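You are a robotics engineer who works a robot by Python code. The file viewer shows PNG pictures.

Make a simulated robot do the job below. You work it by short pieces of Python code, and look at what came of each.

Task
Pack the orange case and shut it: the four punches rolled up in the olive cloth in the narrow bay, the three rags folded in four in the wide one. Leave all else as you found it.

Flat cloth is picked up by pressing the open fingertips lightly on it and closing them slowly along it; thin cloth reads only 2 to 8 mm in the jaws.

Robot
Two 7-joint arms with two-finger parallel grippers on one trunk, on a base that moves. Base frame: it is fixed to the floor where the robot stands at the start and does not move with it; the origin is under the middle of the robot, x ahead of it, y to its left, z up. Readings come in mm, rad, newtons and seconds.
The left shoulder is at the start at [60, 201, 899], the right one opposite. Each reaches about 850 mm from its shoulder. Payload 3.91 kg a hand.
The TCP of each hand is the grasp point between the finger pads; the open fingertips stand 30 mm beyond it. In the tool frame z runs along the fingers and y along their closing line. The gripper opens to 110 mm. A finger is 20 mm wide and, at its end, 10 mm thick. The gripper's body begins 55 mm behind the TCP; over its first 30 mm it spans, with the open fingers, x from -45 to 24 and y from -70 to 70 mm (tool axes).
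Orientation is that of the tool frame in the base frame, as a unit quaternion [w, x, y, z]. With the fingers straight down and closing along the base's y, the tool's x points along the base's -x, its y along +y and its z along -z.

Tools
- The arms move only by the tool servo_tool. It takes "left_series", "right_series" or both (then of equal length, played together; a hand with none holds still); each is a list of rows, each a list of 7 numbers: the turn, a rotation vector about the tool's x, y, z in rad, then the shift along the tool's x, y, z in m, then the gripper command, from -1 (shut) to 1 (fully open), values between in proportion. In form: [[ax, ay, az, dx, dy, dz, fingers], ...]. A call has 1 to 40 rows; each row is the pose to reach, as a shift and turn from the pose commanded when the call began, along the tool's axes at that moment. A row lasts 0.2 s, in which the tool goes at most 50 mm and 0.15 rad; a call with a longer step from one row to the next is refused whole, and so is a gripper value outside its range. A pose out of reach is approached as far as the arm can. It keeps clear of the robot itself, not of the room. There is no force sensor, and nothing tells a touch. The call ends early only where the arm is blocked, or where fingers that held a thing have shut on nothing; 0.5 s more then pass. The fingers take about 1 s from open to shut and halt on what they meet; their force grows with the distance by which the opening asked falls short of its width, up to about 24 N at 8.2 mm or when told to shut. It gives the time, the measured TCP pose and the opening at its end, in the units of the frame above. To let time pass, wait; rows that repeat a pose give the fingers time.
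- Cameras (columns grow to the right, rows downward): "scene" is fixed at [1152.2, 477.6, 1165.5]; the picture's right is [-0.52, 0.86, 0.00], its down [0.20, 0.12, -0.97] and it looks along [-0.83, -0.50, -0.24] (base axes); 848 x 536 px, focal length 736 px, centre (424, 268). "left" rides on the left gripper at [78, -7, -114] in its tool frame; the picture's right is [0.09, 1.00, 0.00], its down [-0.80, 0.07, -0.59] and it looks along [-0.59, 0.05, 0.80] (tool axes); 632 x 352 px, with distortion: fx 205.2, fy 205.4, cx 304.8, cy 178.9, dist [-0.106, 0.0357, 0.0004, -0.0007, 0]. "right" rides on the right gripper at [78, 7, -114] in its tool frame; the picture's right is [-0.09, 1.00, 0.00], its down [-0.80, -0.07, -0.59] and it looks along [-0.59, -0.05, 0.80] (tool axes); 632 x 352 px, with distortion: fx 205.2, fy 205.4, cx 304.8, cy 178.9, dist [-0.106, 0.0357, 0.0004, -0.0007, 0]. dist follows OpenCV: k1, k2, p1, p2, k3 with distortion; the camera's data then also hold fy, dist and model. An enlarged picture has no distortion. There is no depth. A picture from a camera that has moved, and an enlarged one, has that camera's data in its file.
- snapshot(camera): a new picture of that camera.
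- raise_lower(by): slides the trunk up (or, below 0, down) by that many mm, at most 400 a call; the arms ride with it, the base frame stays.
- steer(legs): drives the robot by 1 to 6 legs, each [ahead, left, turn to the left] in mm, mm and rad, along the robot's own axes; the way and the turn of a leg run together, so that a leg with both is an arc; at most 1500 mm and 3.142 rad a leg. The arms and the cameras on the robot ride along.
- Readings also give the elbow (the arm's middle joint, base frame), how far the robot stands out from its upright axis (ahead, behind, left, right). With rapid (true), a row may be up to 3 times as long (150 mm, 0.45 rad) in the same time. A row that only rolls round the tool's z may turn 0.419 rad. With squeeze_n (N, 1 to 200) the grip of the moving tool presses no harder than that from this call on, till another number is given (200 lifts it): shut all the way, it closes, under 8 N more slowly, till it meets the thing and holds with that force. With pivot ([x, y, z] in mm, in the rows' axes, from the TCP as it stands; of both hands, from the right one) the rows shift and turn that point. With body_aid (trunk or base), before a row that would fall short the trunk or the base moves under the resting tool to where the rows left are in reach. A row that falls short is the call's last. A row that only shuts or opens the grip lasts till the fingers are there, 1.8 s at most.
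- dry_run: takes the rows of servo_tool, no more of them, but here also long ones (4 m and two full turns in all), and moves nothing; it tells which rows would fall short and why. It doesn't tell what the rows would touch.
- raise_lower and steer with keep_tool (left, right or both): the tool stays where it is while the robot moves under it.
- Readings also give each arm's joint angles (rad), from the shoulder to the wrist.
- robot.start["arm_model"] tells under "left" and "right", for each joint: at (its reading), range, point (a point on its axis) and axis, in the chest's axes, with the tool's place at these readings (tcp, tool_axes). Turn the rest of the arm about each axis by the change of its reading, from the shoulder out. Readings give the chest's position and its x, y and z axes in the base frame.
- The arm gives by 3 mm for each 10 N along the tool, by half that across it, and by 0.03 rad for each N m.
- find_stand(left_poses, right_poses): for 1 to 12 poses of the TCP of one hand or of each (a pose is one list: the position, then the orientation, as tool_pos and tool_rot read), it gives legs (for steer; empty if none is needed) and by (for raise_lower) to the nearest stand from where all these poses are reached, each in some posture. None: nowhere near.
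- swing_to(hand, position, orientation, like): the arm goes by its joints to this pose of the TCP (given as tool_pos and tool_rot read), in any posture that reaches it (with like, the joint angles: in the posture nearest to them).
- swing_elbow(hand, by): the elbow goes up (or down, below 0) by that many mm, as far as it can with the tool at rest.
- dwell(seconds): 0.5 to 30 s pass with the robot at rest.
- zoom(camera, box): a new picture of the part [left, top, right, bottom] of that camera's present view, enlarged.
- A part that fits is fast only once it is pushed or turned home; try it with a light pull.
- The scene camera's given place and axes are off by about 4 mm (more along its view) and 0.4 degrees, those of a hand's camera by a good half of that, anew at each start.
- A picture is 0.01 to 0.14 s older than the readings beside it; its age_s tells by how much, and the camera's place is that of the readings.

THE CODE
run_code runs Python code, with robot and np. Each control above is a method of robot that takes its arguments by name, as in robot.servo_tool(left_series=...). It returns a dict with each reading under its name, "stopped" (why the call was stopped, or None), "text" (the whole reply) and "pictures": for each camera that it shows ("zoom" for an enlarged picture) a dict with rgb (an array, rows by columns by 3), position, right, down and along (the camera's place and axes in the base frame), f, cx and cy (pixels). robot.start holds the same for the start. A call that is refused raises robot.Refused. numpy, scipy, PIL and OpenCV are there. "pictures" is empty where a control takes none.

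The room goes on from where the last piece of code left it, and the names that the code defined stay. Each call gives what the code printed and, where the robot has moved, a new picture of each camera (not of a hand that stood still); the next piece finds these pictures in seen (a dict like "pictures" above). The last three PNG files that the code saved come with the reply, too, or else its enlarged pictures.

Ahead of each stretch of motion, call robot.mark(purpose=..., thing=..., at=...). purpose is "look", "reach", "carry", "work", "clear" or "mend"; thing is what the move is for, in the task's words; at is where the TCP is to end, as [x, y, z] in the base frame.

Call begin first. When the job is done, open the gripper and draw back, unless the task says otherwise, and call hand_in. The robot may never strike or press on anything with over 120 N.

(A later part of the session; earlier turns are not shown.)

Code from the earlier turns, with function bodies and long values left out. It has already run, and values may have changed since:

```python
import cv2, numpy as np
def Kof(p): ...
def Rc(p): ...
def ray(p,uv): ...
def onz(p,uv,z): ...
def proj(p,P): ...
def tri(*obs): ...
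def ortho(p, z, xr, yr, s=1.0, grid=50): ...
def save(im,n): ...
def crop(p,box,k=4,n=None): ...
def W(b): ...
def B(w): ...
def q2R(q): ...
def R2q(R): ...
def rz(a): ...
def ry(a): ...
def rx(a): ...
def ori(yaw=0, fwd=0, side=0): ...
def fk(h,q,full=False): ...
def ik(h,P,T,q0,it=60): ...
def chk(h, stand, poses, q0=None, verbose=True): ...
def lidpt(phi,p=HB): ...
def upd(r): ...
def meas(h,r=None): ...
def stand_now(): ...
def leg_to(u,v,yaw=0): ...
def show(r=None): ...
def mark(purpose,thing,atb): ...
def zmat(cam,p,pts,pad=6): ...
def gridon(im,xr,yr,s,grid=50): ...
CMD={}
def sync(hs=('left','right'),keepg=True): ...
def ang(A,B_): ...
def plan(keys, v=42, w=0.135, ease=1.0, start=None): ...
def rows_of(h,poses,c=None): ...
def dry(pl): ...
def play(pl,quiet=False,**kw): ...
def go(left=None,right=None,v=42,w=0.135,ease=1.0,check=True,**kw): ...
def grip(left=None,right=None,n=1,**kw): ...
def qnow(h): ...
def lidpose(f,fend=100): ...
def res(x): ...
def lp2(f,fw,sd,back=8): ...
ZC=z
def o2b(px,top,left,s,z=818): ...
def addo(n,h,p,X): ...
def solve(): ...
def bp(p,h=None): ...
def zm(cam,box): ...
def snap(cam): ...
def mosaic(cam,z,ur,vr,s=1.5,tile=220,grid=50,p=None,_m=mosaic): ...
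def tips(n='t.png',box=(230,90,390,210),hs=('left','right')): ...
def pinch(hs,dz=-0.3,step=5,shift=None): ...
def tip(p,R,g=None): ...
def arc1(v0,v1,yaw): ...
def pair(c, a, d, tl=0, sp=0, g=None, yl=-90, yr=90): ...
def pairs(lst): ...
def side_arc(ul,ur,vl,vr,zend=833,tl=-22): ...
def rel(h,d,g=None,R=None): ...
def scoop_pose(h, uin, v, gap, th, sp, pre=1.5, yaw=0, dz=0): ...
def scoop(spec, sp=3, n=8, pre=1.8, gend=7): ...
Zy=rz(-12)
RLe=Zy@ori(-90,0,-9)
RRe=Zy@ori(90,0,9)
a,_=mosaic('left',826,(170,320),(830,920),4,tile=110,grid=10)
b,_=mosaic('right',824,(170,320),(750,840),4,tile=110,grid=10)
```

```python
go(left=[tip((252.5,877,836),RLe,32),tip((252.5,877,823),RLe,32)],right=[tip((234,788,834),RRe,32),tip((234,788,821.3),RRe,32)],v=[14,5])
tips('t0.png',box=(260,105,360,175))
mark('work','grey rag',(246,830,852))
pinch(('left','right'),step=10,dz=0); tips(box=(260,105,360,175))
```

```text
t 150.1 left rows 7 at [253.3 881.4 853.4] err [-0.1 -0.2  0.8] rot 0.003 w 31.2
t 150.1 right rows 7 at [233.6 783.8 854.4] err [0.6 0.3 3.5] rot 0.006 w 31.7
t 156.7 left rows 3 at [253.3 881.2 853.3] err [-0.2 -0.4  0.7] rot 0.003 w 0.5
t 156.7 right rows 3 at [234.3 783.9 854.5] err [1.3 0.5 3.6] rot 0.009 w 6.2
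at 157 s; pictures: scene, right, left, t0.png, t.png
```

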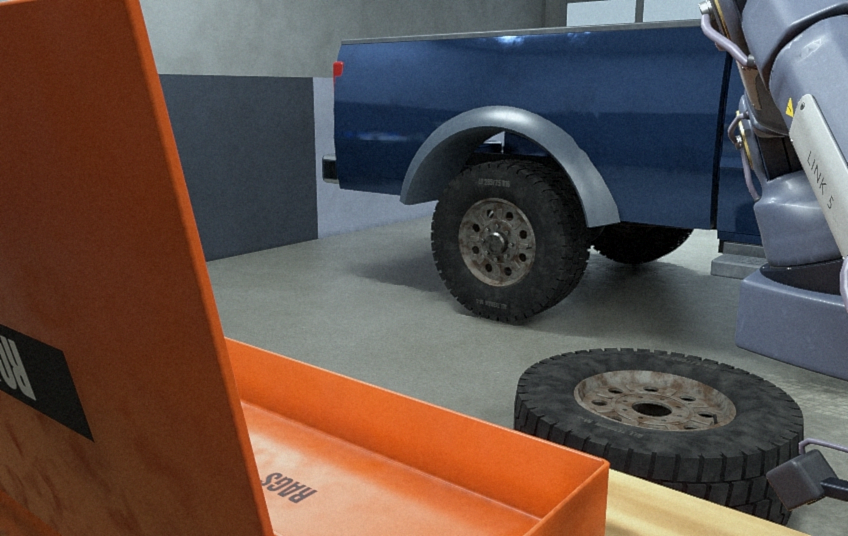

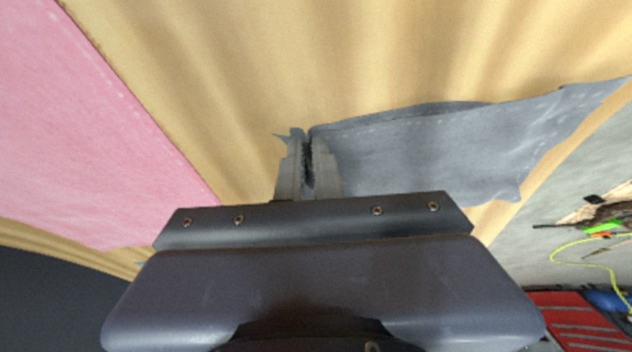

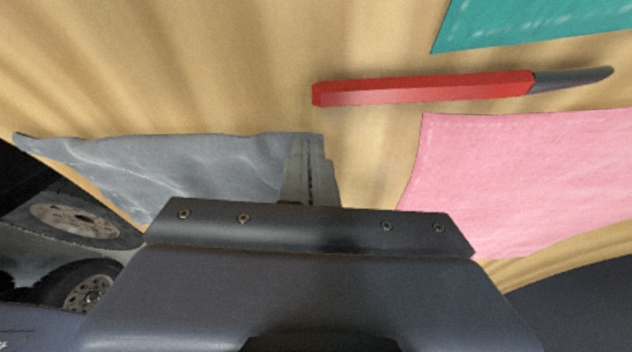

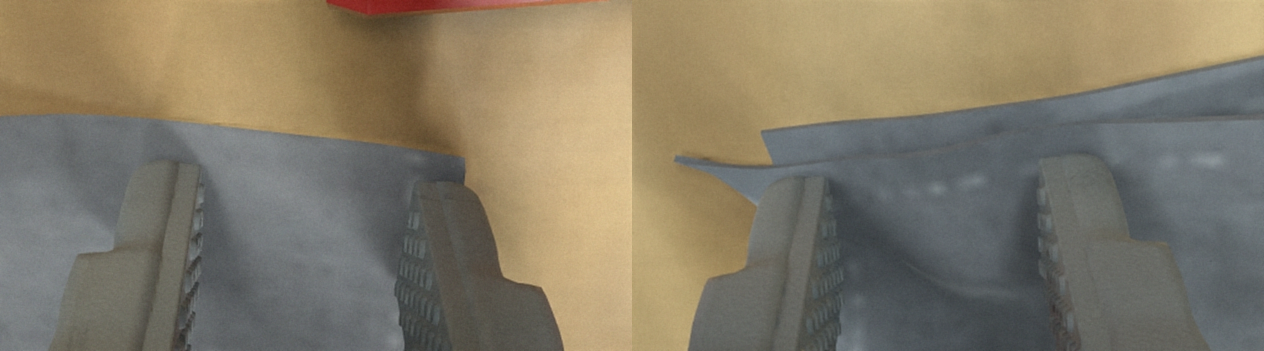

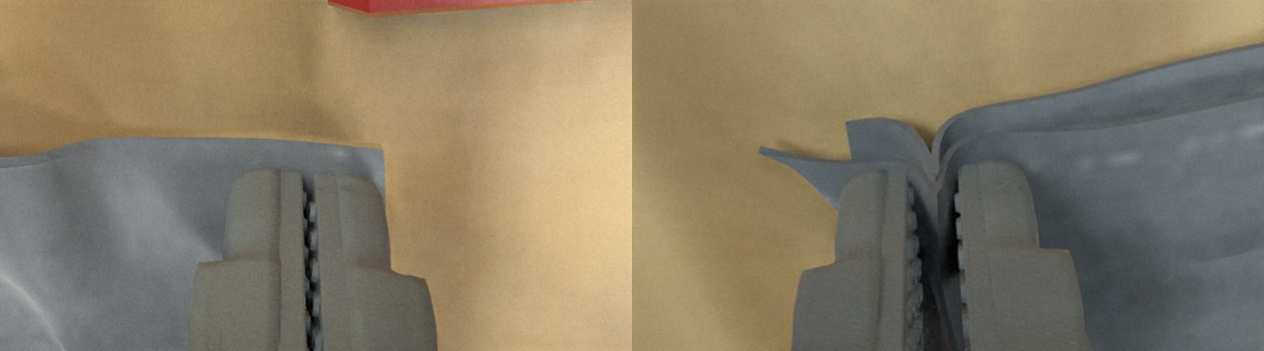

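```python
z=zm('left',(260,105,360,175)); print(onz(z,[(383,150),(385,200),(200,137)],826))
mark('mend','grey rag',(241,881,850))
n=Zy@[1,0,0]; P=np.array([252.5,878.5,0])-12.5*n
go(left=[tip((252.5,877,830),RLe,6),tip(P+[0,0,831],RLe,32)],v=4,ease=0.3,check=False)
go(left=[tip(P+[0,0,819.5],RLe,32)],v=5,ease=0.5,check=False)
tips('t0.png',box=(260,105,360,175),hs=('left',))
pinch(('left',),step=10,dz=0); tips(box=(260,105,360,175))
```

```text
[[266.6 889.3 826. ]
 [266.4 880.3 826. ]
 [240.3 894.6 826. ]]
t 158.2 left rows 6 at [240.5 885.2 861.5] err [-0.7 -0.5  0.9] rot 0.003 w 32.3
t 159.3 left rows 4 at [241.3 885.2 852.6] err [ 0.  -0.5  3.5] rot 0.004 w 32.3
t 165.5 left rows 3 at [241.9 885.2 852.6] err [ 0.6 -0.5  3.5] rot 0.005 w 2.8
at 166 s; pictures: scene, left, t0.png, t.png
```

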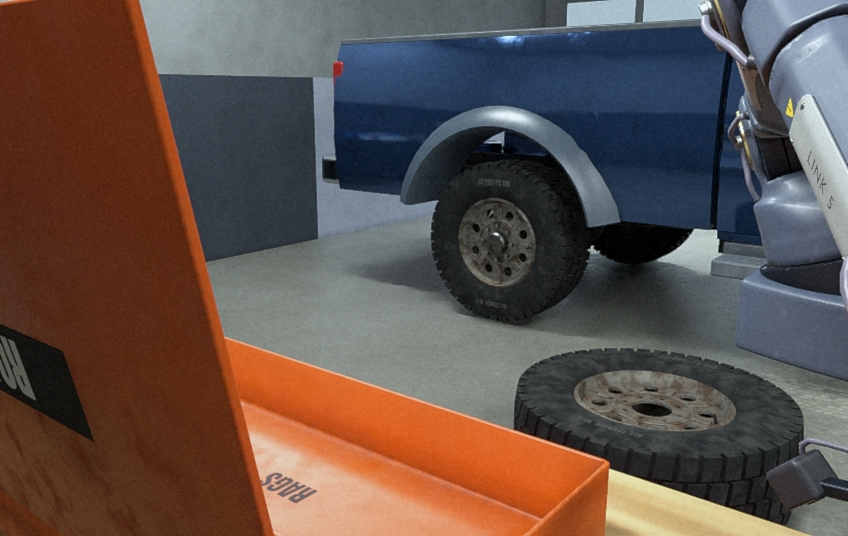

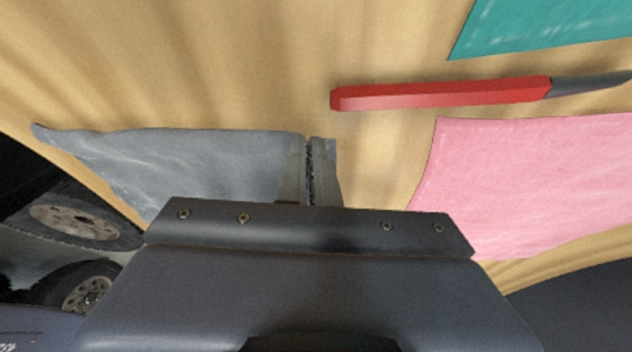

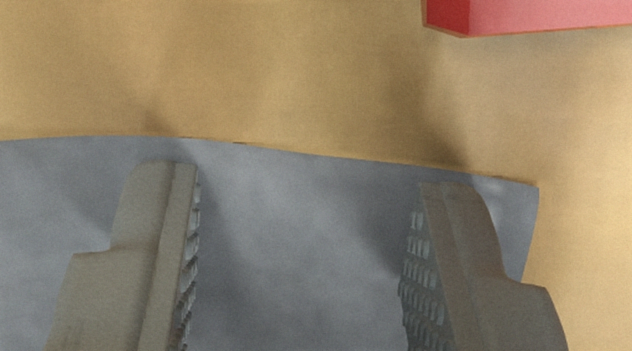

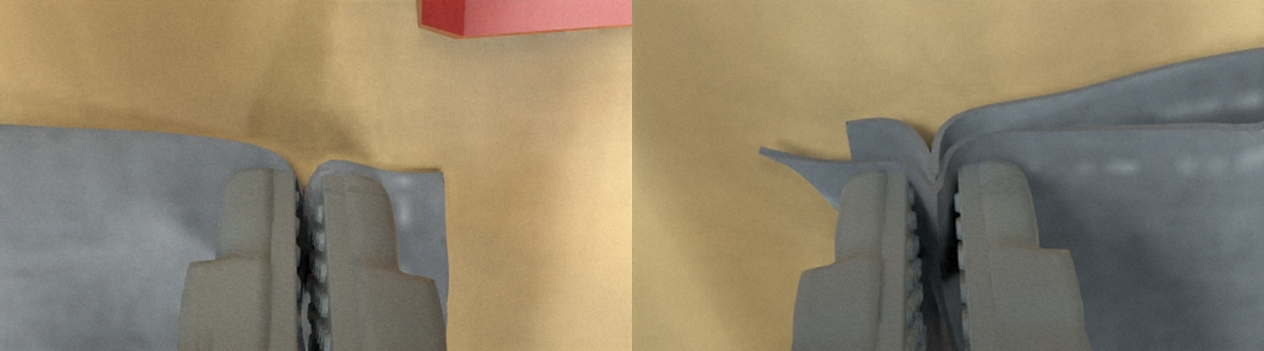

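```python
def duo(c,a=0,d=91.5,du=0,dz=0,tl=0,sp=9,g=None):
    # left tip is offset by (du along the pair's u, dz up) from the right one
    Z=rz(a); c=np.array(c,float); dl=Z@[du/2,d/2,0]+[0,0,dz/2]
    return tip(c+dl,Z@ori(-90,tl,-sp),g),tip(c-dl,Z@ori(90,tl,sp),g)
def duos(lst):
    L=[duo(**x) for x in lst]; return dict(left=[l for l,r in L],right=[r for l,r in L])
mark('carry','grey rag',(140,840,1160))
go(**duos([dict(c=(232,835.5,845),a=-12,du=-9,dz=-3),dict(c=(205,841,905),a=-11,du=-3,dz=-8)]),v=20)
tips(box=(220,70,400,200))
```

```text
t 167.5 left rows 7 at [213.  890.4 931.6] err [-0.2 -0.4  1. ] rot 0.002 w 2.5
t 167.5 right rows 7 at [197.5 791.5 938.8] err [0.6 0.3 0.2] rot 0.007 w 6.1
at 167 s; pictures: scene, right, left, t.png
```

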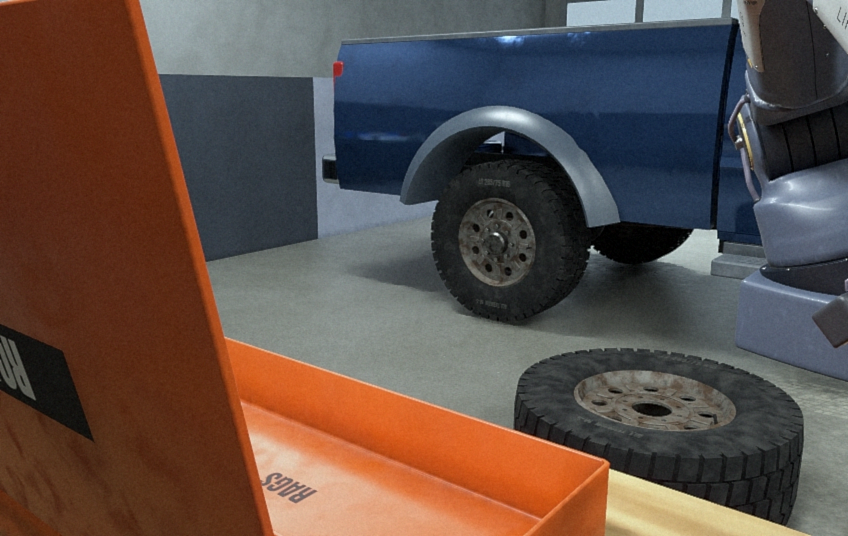

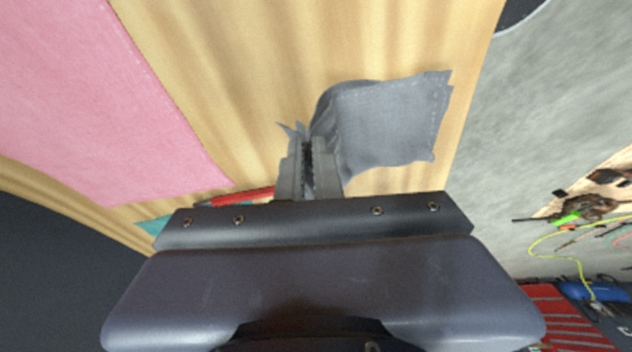

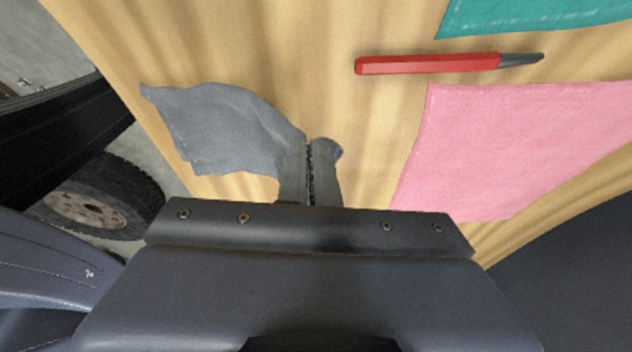

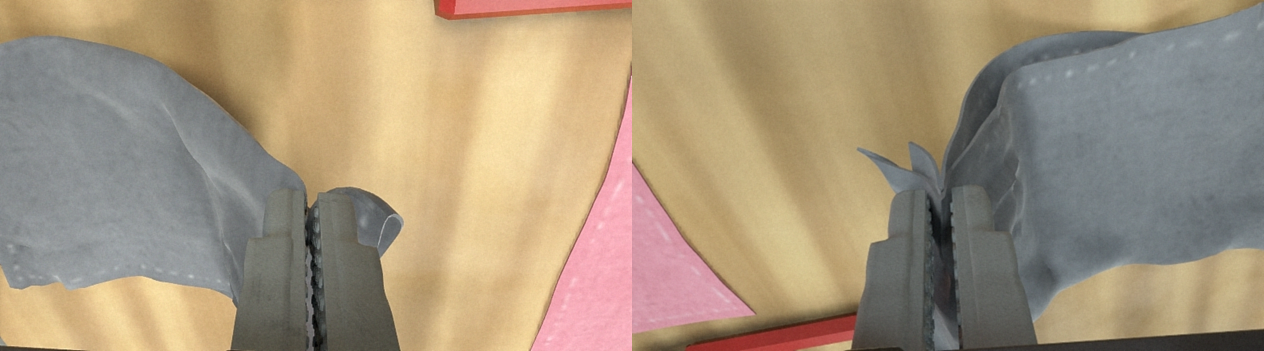

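```python
k=duos([dict(c=(165,848,985),a=-9,dz=-10),dict(c=(140,845,1060),a=-4,dz=-10),dict(c=(145,800,1135),a=0,dz=-10)])
go(**k,v=28); show()
tips(box=(250,60,370,170))
```

```text
t 170.4 left rows 12 at [ 144.7  849.5 1160.8] err [-0.3 -0.9  1.2] rot 0.004 w 2.5
t 170.4 right rows 12 at [ 145.9  749.3 1169.6] err [ 0.9 -0.3 -0. ] rot 0.004 w 6.0
t 170.4 stopped None stand [-349.6  764.8 1133.9   -0.1]
  left [ 144.7  849.5 1160.8] z [-0.0, -0.16, -0.99] y [1.0, -0.0, -0.0] w 2.5 q [-0.344, 0.515, 0.009, 1.405, -0.192, 1.293, -1.159]
  right [ 145.9  749.3 1169.6] z [0.0, 0.16, -0.99] y [-1.0, 0.0, -0.0] w 6.0 q [-0.34, 0.625, 0.232, 1.295, -0.307, 1.342, -0.953]
at 171 s; pictures: scene, right, left, t.png
```

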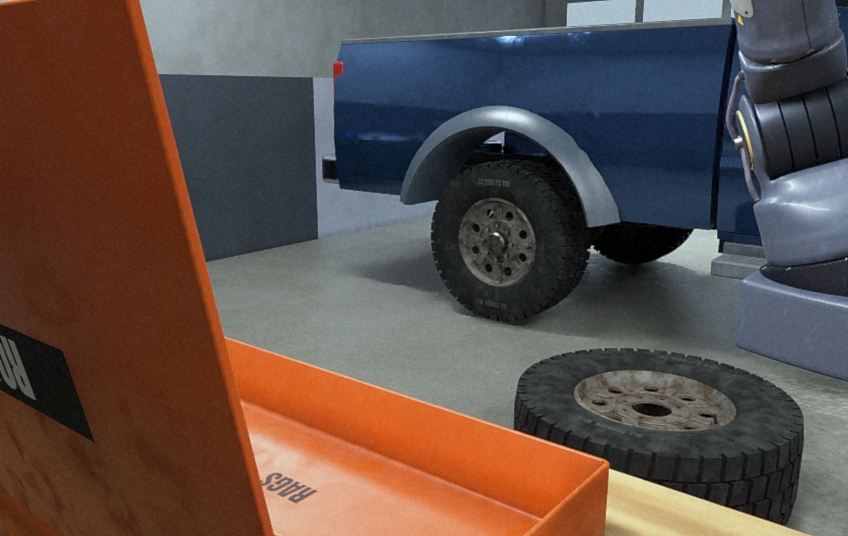

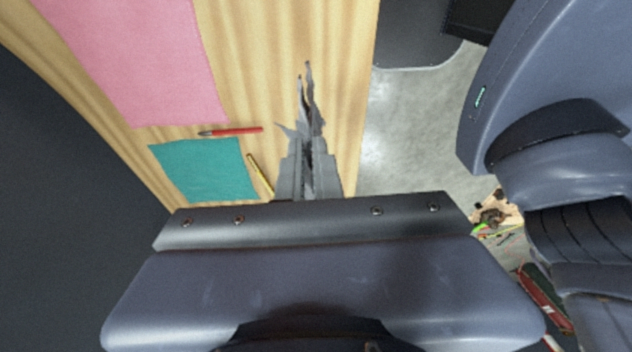

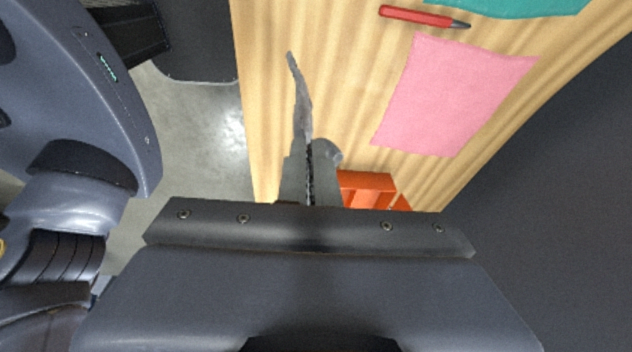

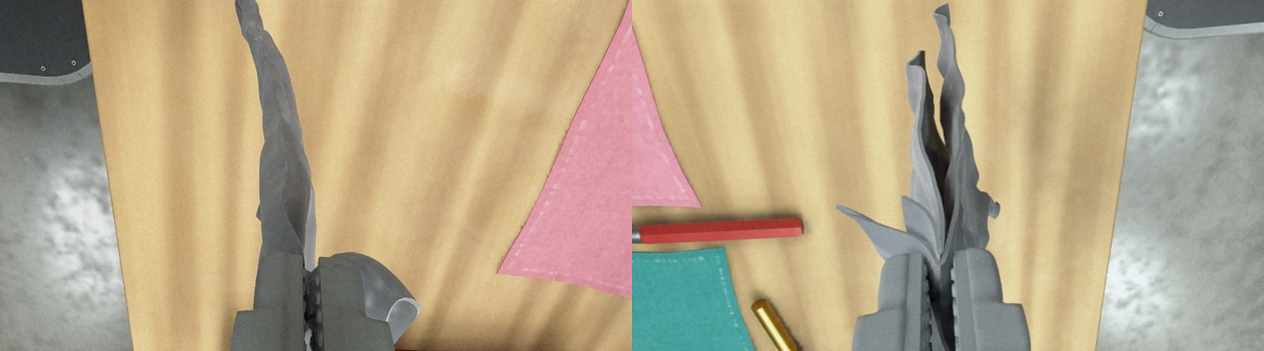

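```python
def drive(u,v,yaw=0,**kw):
    s0=stand_now(); old={h:CMD[h] for h in CMD}
    r=upd(robot.steer(legs=[leg_to(u,v,yaw)],**kw)); sync()
    if r['stopped']: print(r['text'])
    show(); return r
mark('carry','grey rag',(145,125,1165))
drive(-345,95)
zs=zm('scene',(150,100,700,536)); save(zs['rgb'],'s.png')
```

```text
t 174.6 stopped None stand [-350.8   98.2 1133.9   -0.2]
  left [ 144.7  176.2 1160.8] z [-0.0, -0.16, -0.99] y [1.0, -0.01, 0.0] w 2.5 q [-0.344, 0.515, 0.009, 1.405, -0.194, 1.292, -1.159]
  right [ 144.7   75.6 1169.7] z [0.0, 0.16, -0.99] y [-1.0, 0.01, -0.0] w 6.0 q [-0.34, 0.623, 0.232, 1.299, -0.307, 1.342, -0.953]
at 175 s; pictures: scene, right, left, s.png
```

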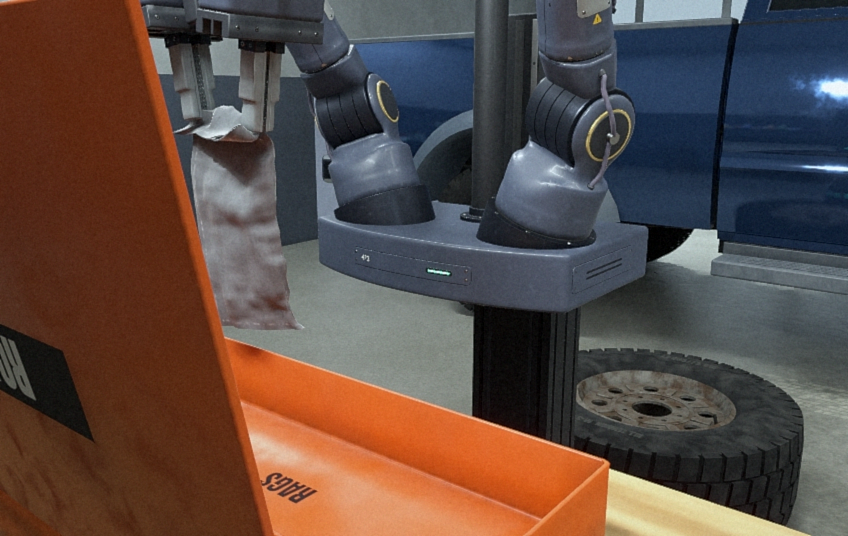

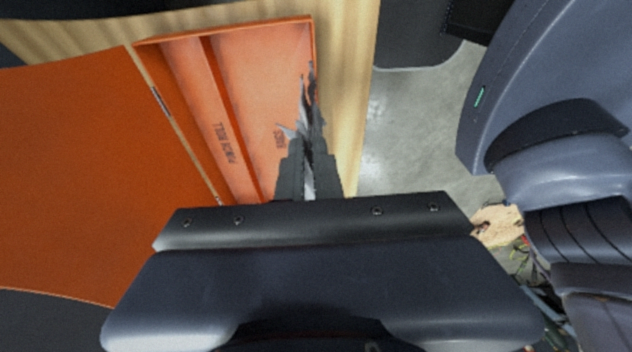

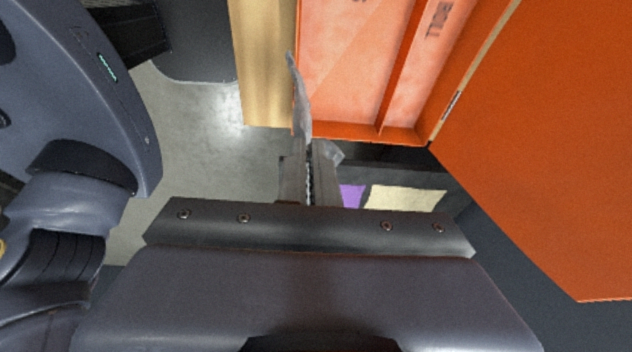

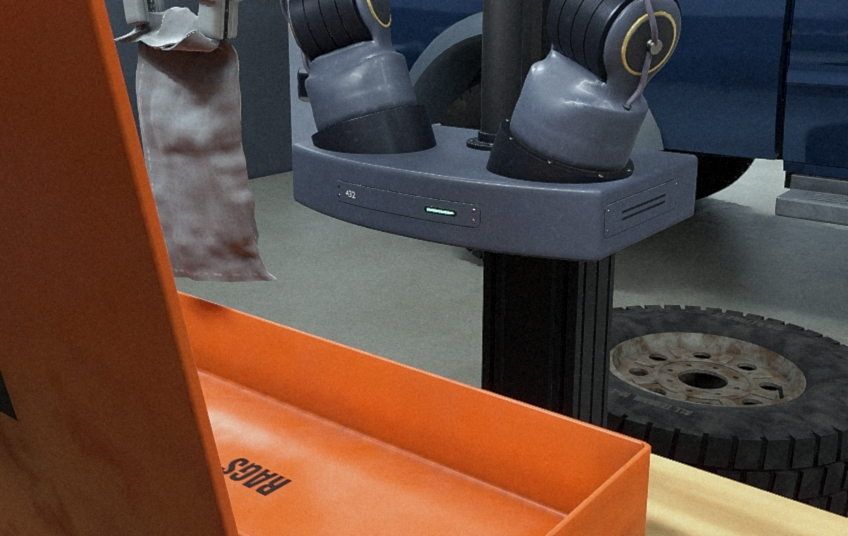

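```python
def onu(p,uv,u):
    v=ray(p,uv); o=np.array(p['position'],float); return o+v*((u-o[0])/v[:,0:1])
print('bottom',onu(zs,[(277,280),(215,280),(176,276)],135),'tips',onu(zs,[(215,40)],144))
ZLb=zm('left',(280,0,460,160)); ZRb=zm('right',(120,0,330,200))
save(np.hstack([ZLb['rgb'],ZRb['rgb']]),'t.png')
```

```text
bottom [[135.  213.2 933.2]
 [135.  134.3 916.9]
 [135.   79.2 909.4]] tips [[ 144.   162.7 1123.3]]
at 175 s; pictures: t.png
```

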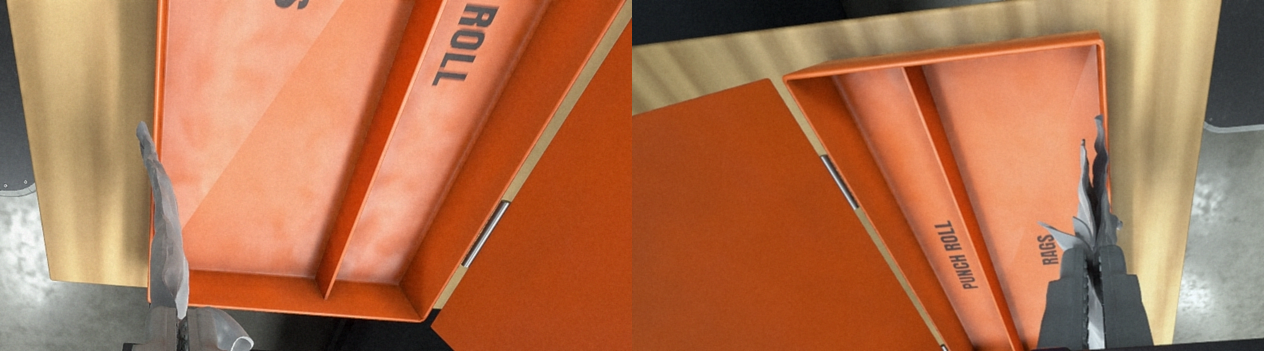

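```python
print('divider foot',onu(ZLb,[(316,277)],317.5),'top',onu(ZLb,[(326,298)],319))
print('back floor corner',onu(ZLb,[(400,284)],419),' rim corner',onu(ZLb,[(425,321)],422))
print('rim corners r',onz(ZRb,[(1100-632,33),(783-632,77)],893))
print(tri((ZLb,(425,321)),(ZRb,(783-632,77))))
zc=bp(ZC) if False else ZC
print('L of ROLL',tri((ZLb,(433,85)),(ZC,(170,24))))
print('K corner',tri((ZLb,(141,123)),(zs,(277,280))))
```

```text
divider foot [[317.5  29.8 825.4]] top [[319.   29.1 868.4]]
back floor corner [[419.   29.2 826.2]]  rim corner [[422.   25.9 894.9]]
rim corners r [[126.4  20.3 893. ]
 [422.1  24.6 893. ]]
(array([423.1,  24.6, 892.7]), [0.6, 0.6])
L of ROLL (array([356.3, 218.8, 827.6]), [1.3, 1.3])
K corner (array([116.2, 193.1, 924.1]), [0.4, 0.4])
at 175 s; pictures: none, as the robot has not moved
```

```python
ZF=825.5
mark('carry','grey rag',(300,110,950))
go(**duos([dict(c=(171,114,1122),dz=-10),dict(c=(169,110,1085),dz=-10),dict(c=(164,110,1058),dz=-10),dict(c=(177,110,1040),dz=-10),dict(c=(212,110,1018),dz=-10),dict(c=(300,110,920),dz=-10)]),v=[18,18,15,15,18,20])
a,_=mosaic('left',827,(120,330),(100,220),4,tile=110,grid=20)
b,_=mosaic('right',827,(120,330),(20,140),4,tile=110,grid=20)
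save(np.hstack([a,b]),'m.png')
```

```text
t 179.2 left rows 19 at [299.7 162.3 944.6] err [-0.3  1.9 -0. ] rot 0.002 w 2.5
t 179.2 right rows 19 at [299.7  61.3 954.2] err [-0.3  1.8 -0.4] rot 0.002 w 6.0
at 179 s; pictures: scene, right, left, m.png
```

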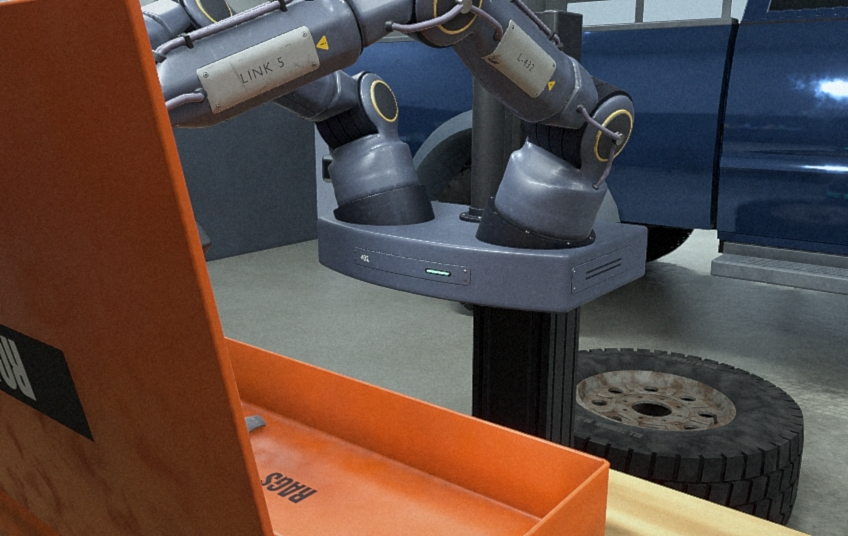

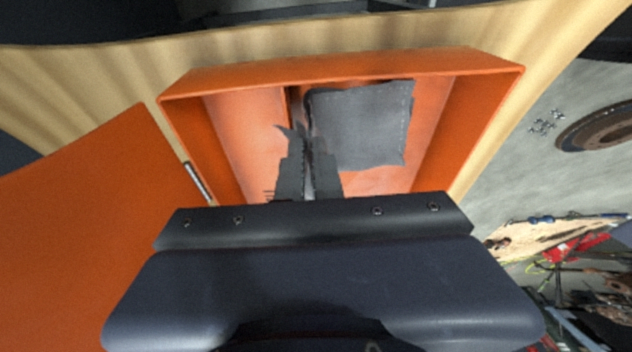

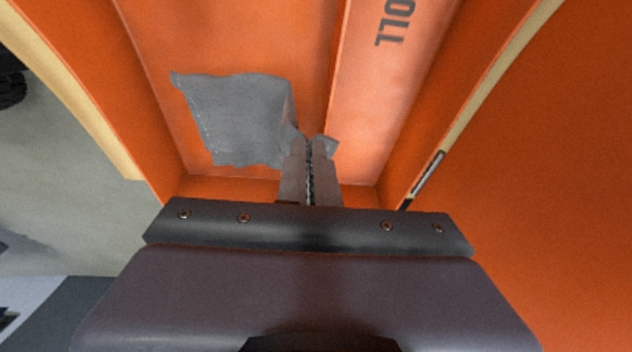

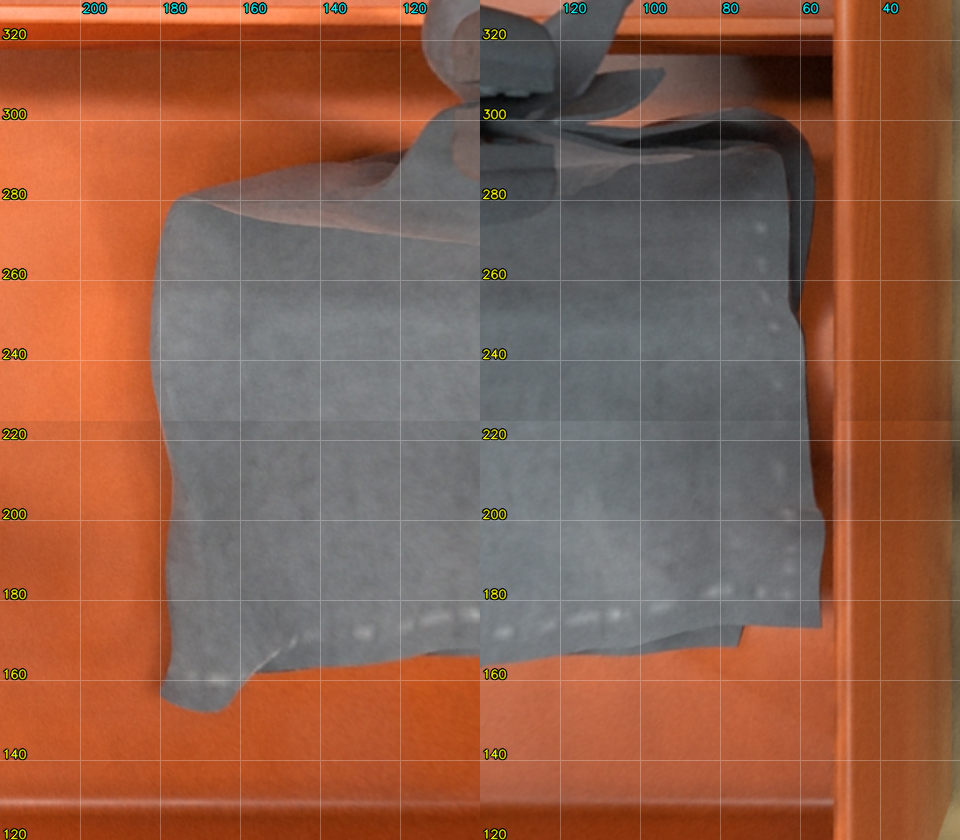

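```python
mark('work','grey rag',(205,118,868))
go(**duos([dict(c=(275,113,910),dz=-9,tl=3),dict(c=(238,117,878),dz=-6,du=-2,tl=7),dict(c=(218,118,850),dz=-2,du=-3,tl=10),dict(c=(211,118,838),du=-3,tl=10)]),v=[18,18,15,8])
tips('t0.png',box=(220,60,420,200))
go(**duos([dict(c=(211,118,837),du=-3,tl=3,g=26)]),v=3,ease=0.3,check=False)
tips('t1.png',box=(220,60,420,200))
go(**duos([dict(c=(172,118,837),du=-3,tl=1,g=26)]),v=9,ease=0.5)
tips(box=(220,60,420,200))
```

```text
t 181.9 left rows 11 at [203.8 170.  867.4] err [-0.5  1.6  0.2] rot 0.004 w 2.5
t 181.9 right rows 11 at [206.9  68.5 869.2] err [-0.4  0.8  2. ] rot 0.004 w 4.6
t 182.9 left rows 2 at [207.9 169.9 866.8] err [0.  1.5 0.2] rot 0.007 w 25.4
t 182.9 right rows 2 at [210.   69.1 866.7] err [-0.9  1.5  0.1] rot 0.004 w 25.6
t 184.6 left rows 6 at [169.9 170.1 866.5] err [-0.1  1.7 -0.1] rot 0.005 w 25.4
t 184.6 right rows 6 at [172.7  68.7 866.2] err [-0.3  1.1 -0.4] rot 0.005 w 25.6
at 185 s; pictures: scene, right, left, t0.png, t1.png, t.png
```

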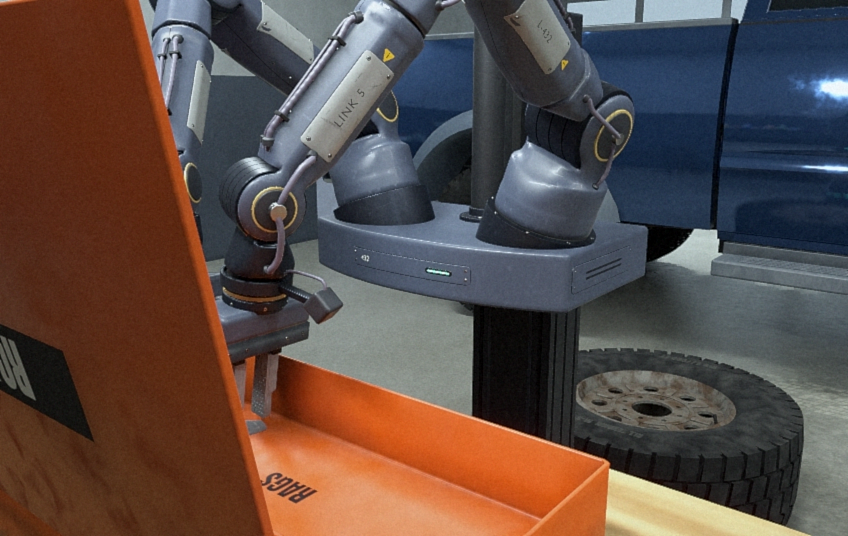

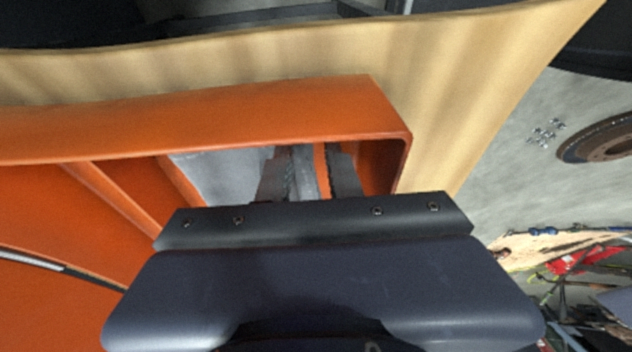

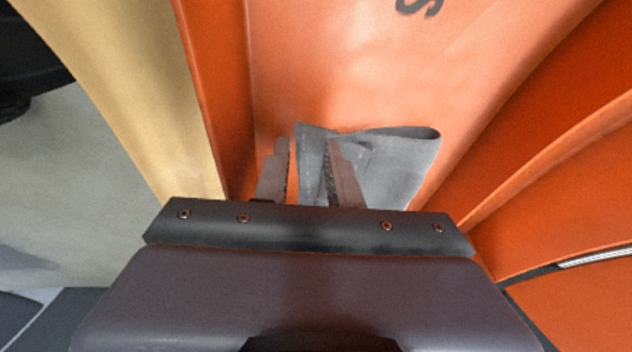

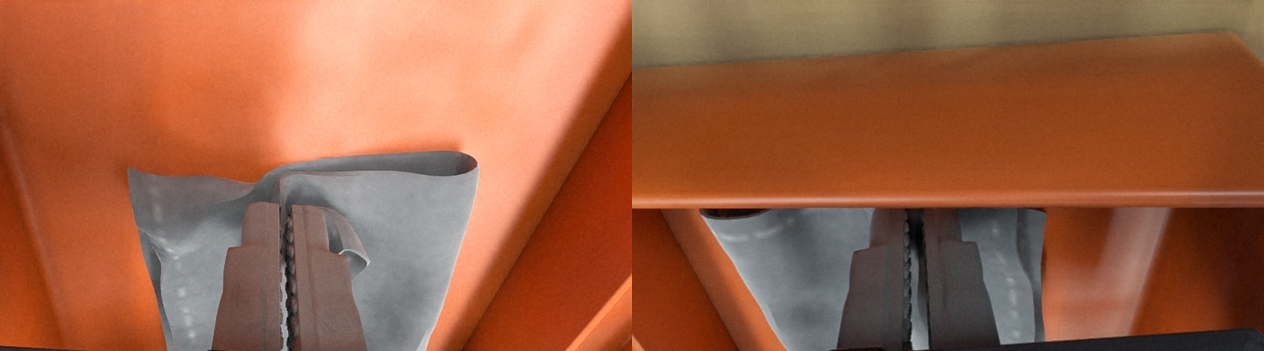

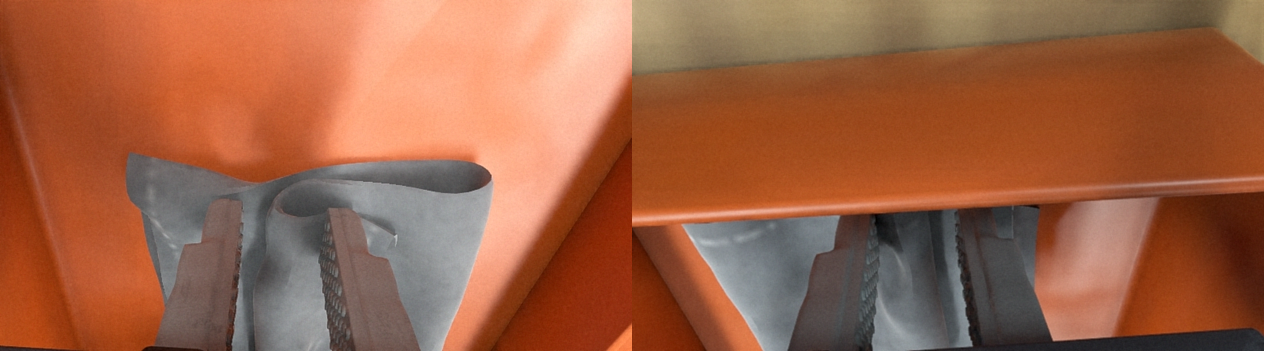

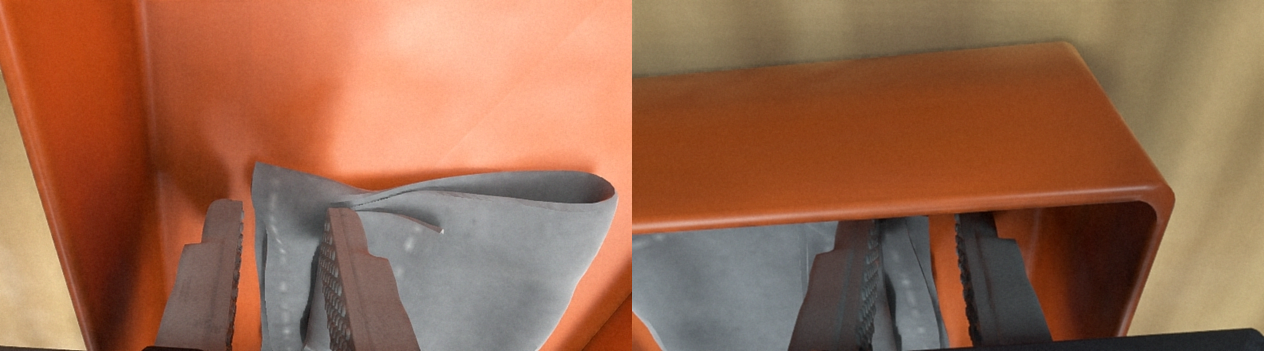

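```python
mark('clear','grey rag',(215,118,935))
go(**duos([dict(c=(173,118,850),g=30),dict(c=(195,120,885),g=44,d=96),dict(c=(215,122,905),g=56,d=100)]),v=20)
a,_=mosaic('left',831,(120,330),(40,200),4,tile=110,grid=20)
b,_=mosaic('right',831,(120,330),(40,200),4,tile=110,grid=20)
save(np.hstack([a,b]),'m.png'); tips(box=(220,60,420,200))
```

```text
t 186.7 left rows 7 at [214.9 178.4 934.6] err [-0.1  1.8 -0. ] rot 0.005 w 57.0
t 186.7 right rows 7 at [214.9  68.5 934.8] err [-0.1  1.2  0.2] rot 0.003 w 54.5
at 187 s; pictures: scene, right, left, m.png, t.png
```

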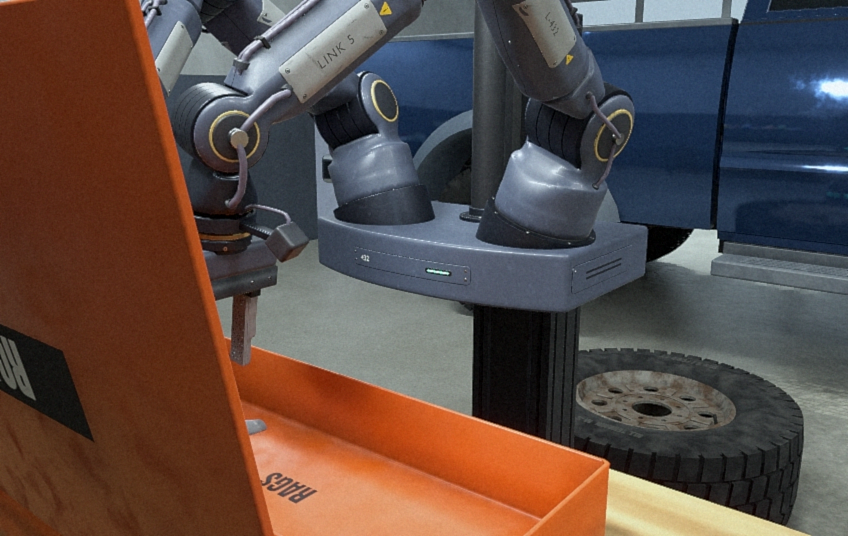

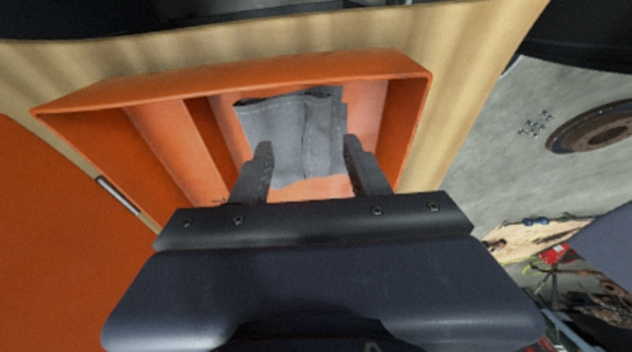

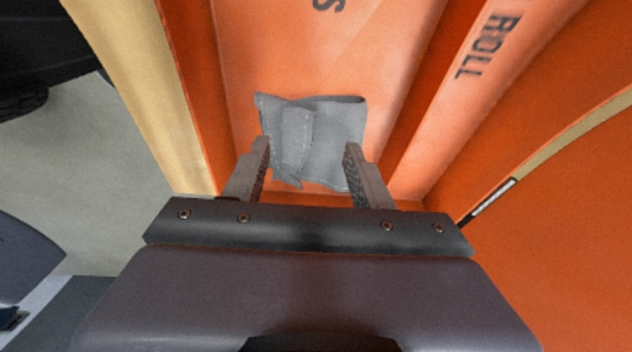

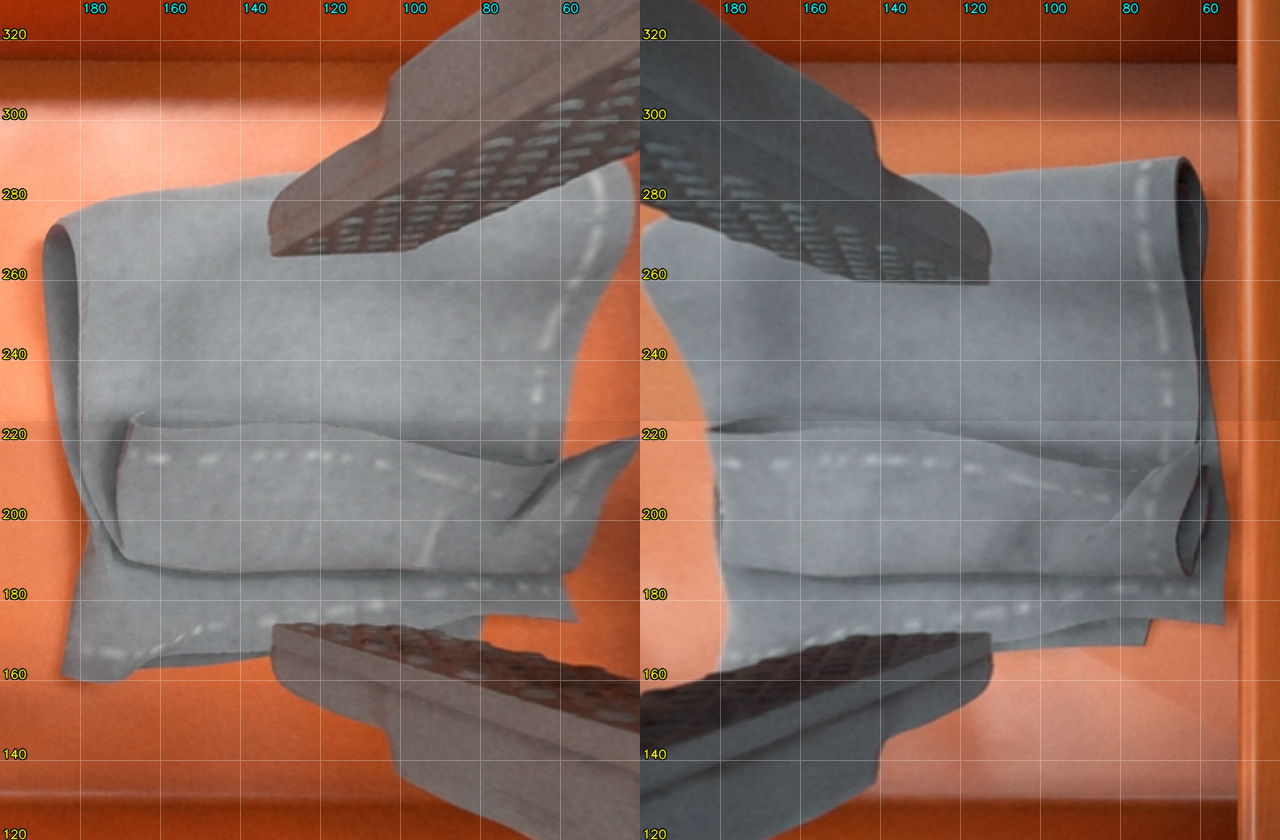

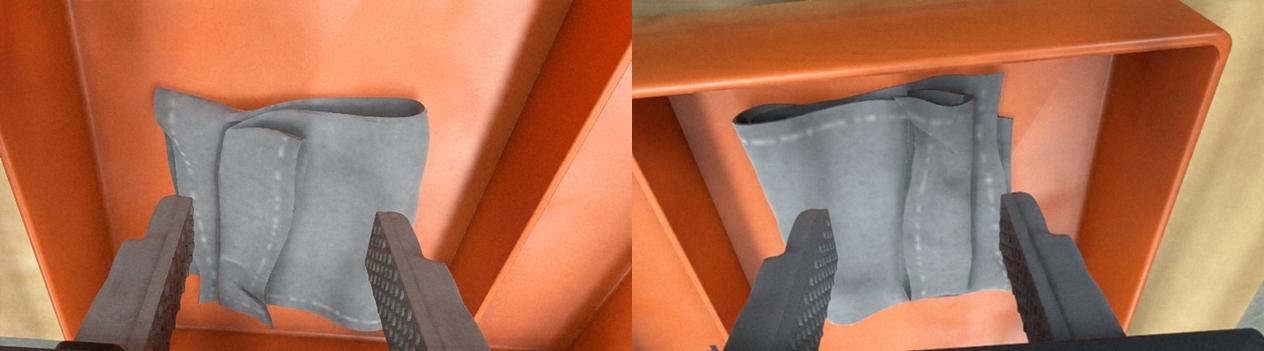

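```python
def sweepkey(ufar,gap,z,v=118,d=88,tl=0,sp=9,zl=-0.8):
    return dict(c=(ufar-gap/2,v,z+gap/2*np.sin(np.radians(-tl))),d=d,g=gap,tl=tl,sp=sp,dz=zl)
mark('mend','grey rag',(160,118,862))
go(**duos([sweepkey(234,54,850),sweepkey(233,54,832,tl=-2)]),v=[20,7])
go(**duos([sweepkey(205,42,832,tl=-3),sweepkey(182,26,832.5,tl=-5)]),v=6,ease=0.5)
tips(box=(220,60,420,200))
```

```text
t 188.6 left rows 8 at [206.7 167.7 862. ] err [-0.3  1.  -0.2] rot 0.006 w 54.0
t 188.6 right rows 8 at [206.5  70.6 863.4] err [-0.6  1.3  0.4] rot 0.003 w 54.6
t 190.4 left rows 7 at [171.5 167.9 862.9] err [-0.1  1.2  0.1] rot 0.002 w 25.2
t 190.4 right rows 7 at [171.3  70.8 863.9] err [-0.3  1.5  0.3] rot 0.003 w 25.8
at 190 s; pictures: scene, right, left, t.png
```

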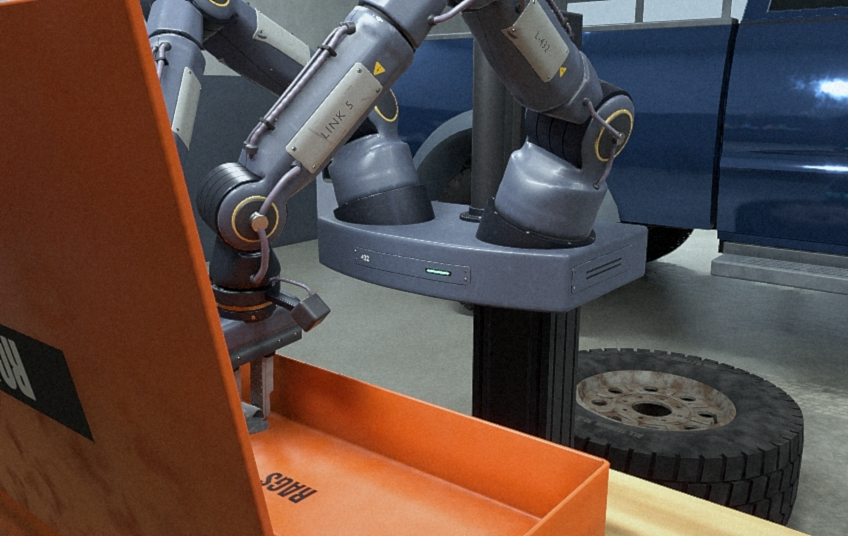

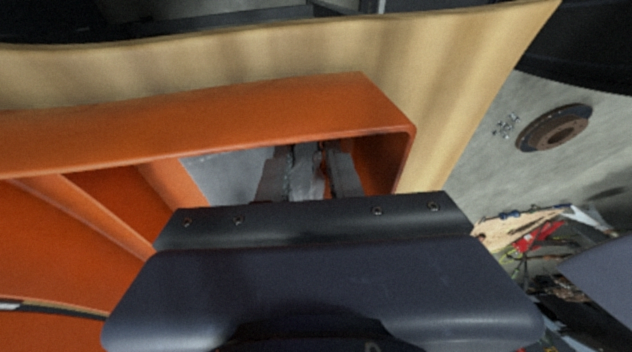

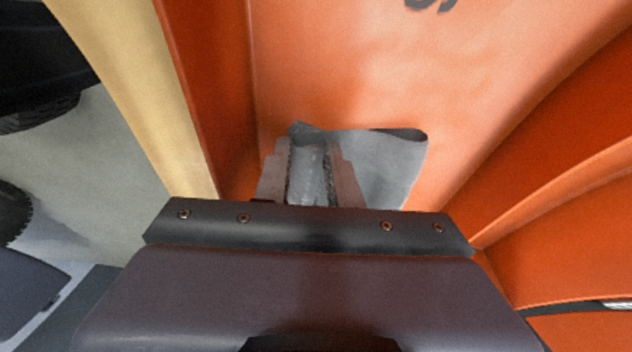

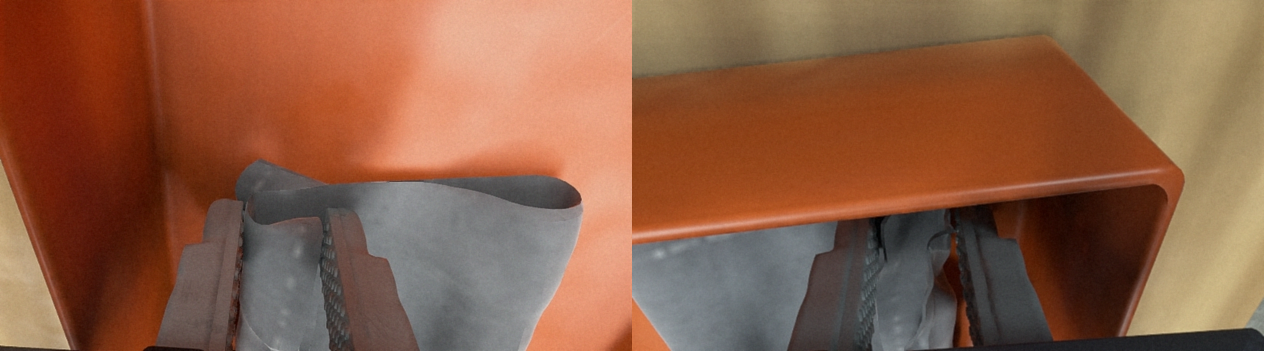

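```python
go(**duos([sweepkey(178,24,838,tl=-5),sweepkey(172,20,848,tl=-5)]),v=4,ease=0.5)
tips('t0.png',box=(250,90,400,200))
go(**duos([sweepkey(168,20,862,tl=-5)]),v=6,ease=0.5)
tips(box=(250,90,400,200))
```

```text
t 192.4 left rows 6 at [164.4 168.3 877.8] err [-0.2  1.7 -0.2] rot 0.003 w 20.0
t 192.4 right rows 6 at [164.2  71.  878.5] err [-0.4  1.7 -0.3] rot 0.005 w 21.8
t 193.7 left rows 4 at [159.9 168.4 891.8] err [-0.8  1.7 -0.2] rot 0.003 w 20.0
t 193.7 right rows 4 at [160.1  70.7 893.1] err [-0.5  1.4  0.3] rot 0.005 w 19.8
at 194 s; pictures: scene, right, left, t0.png, t.png
```

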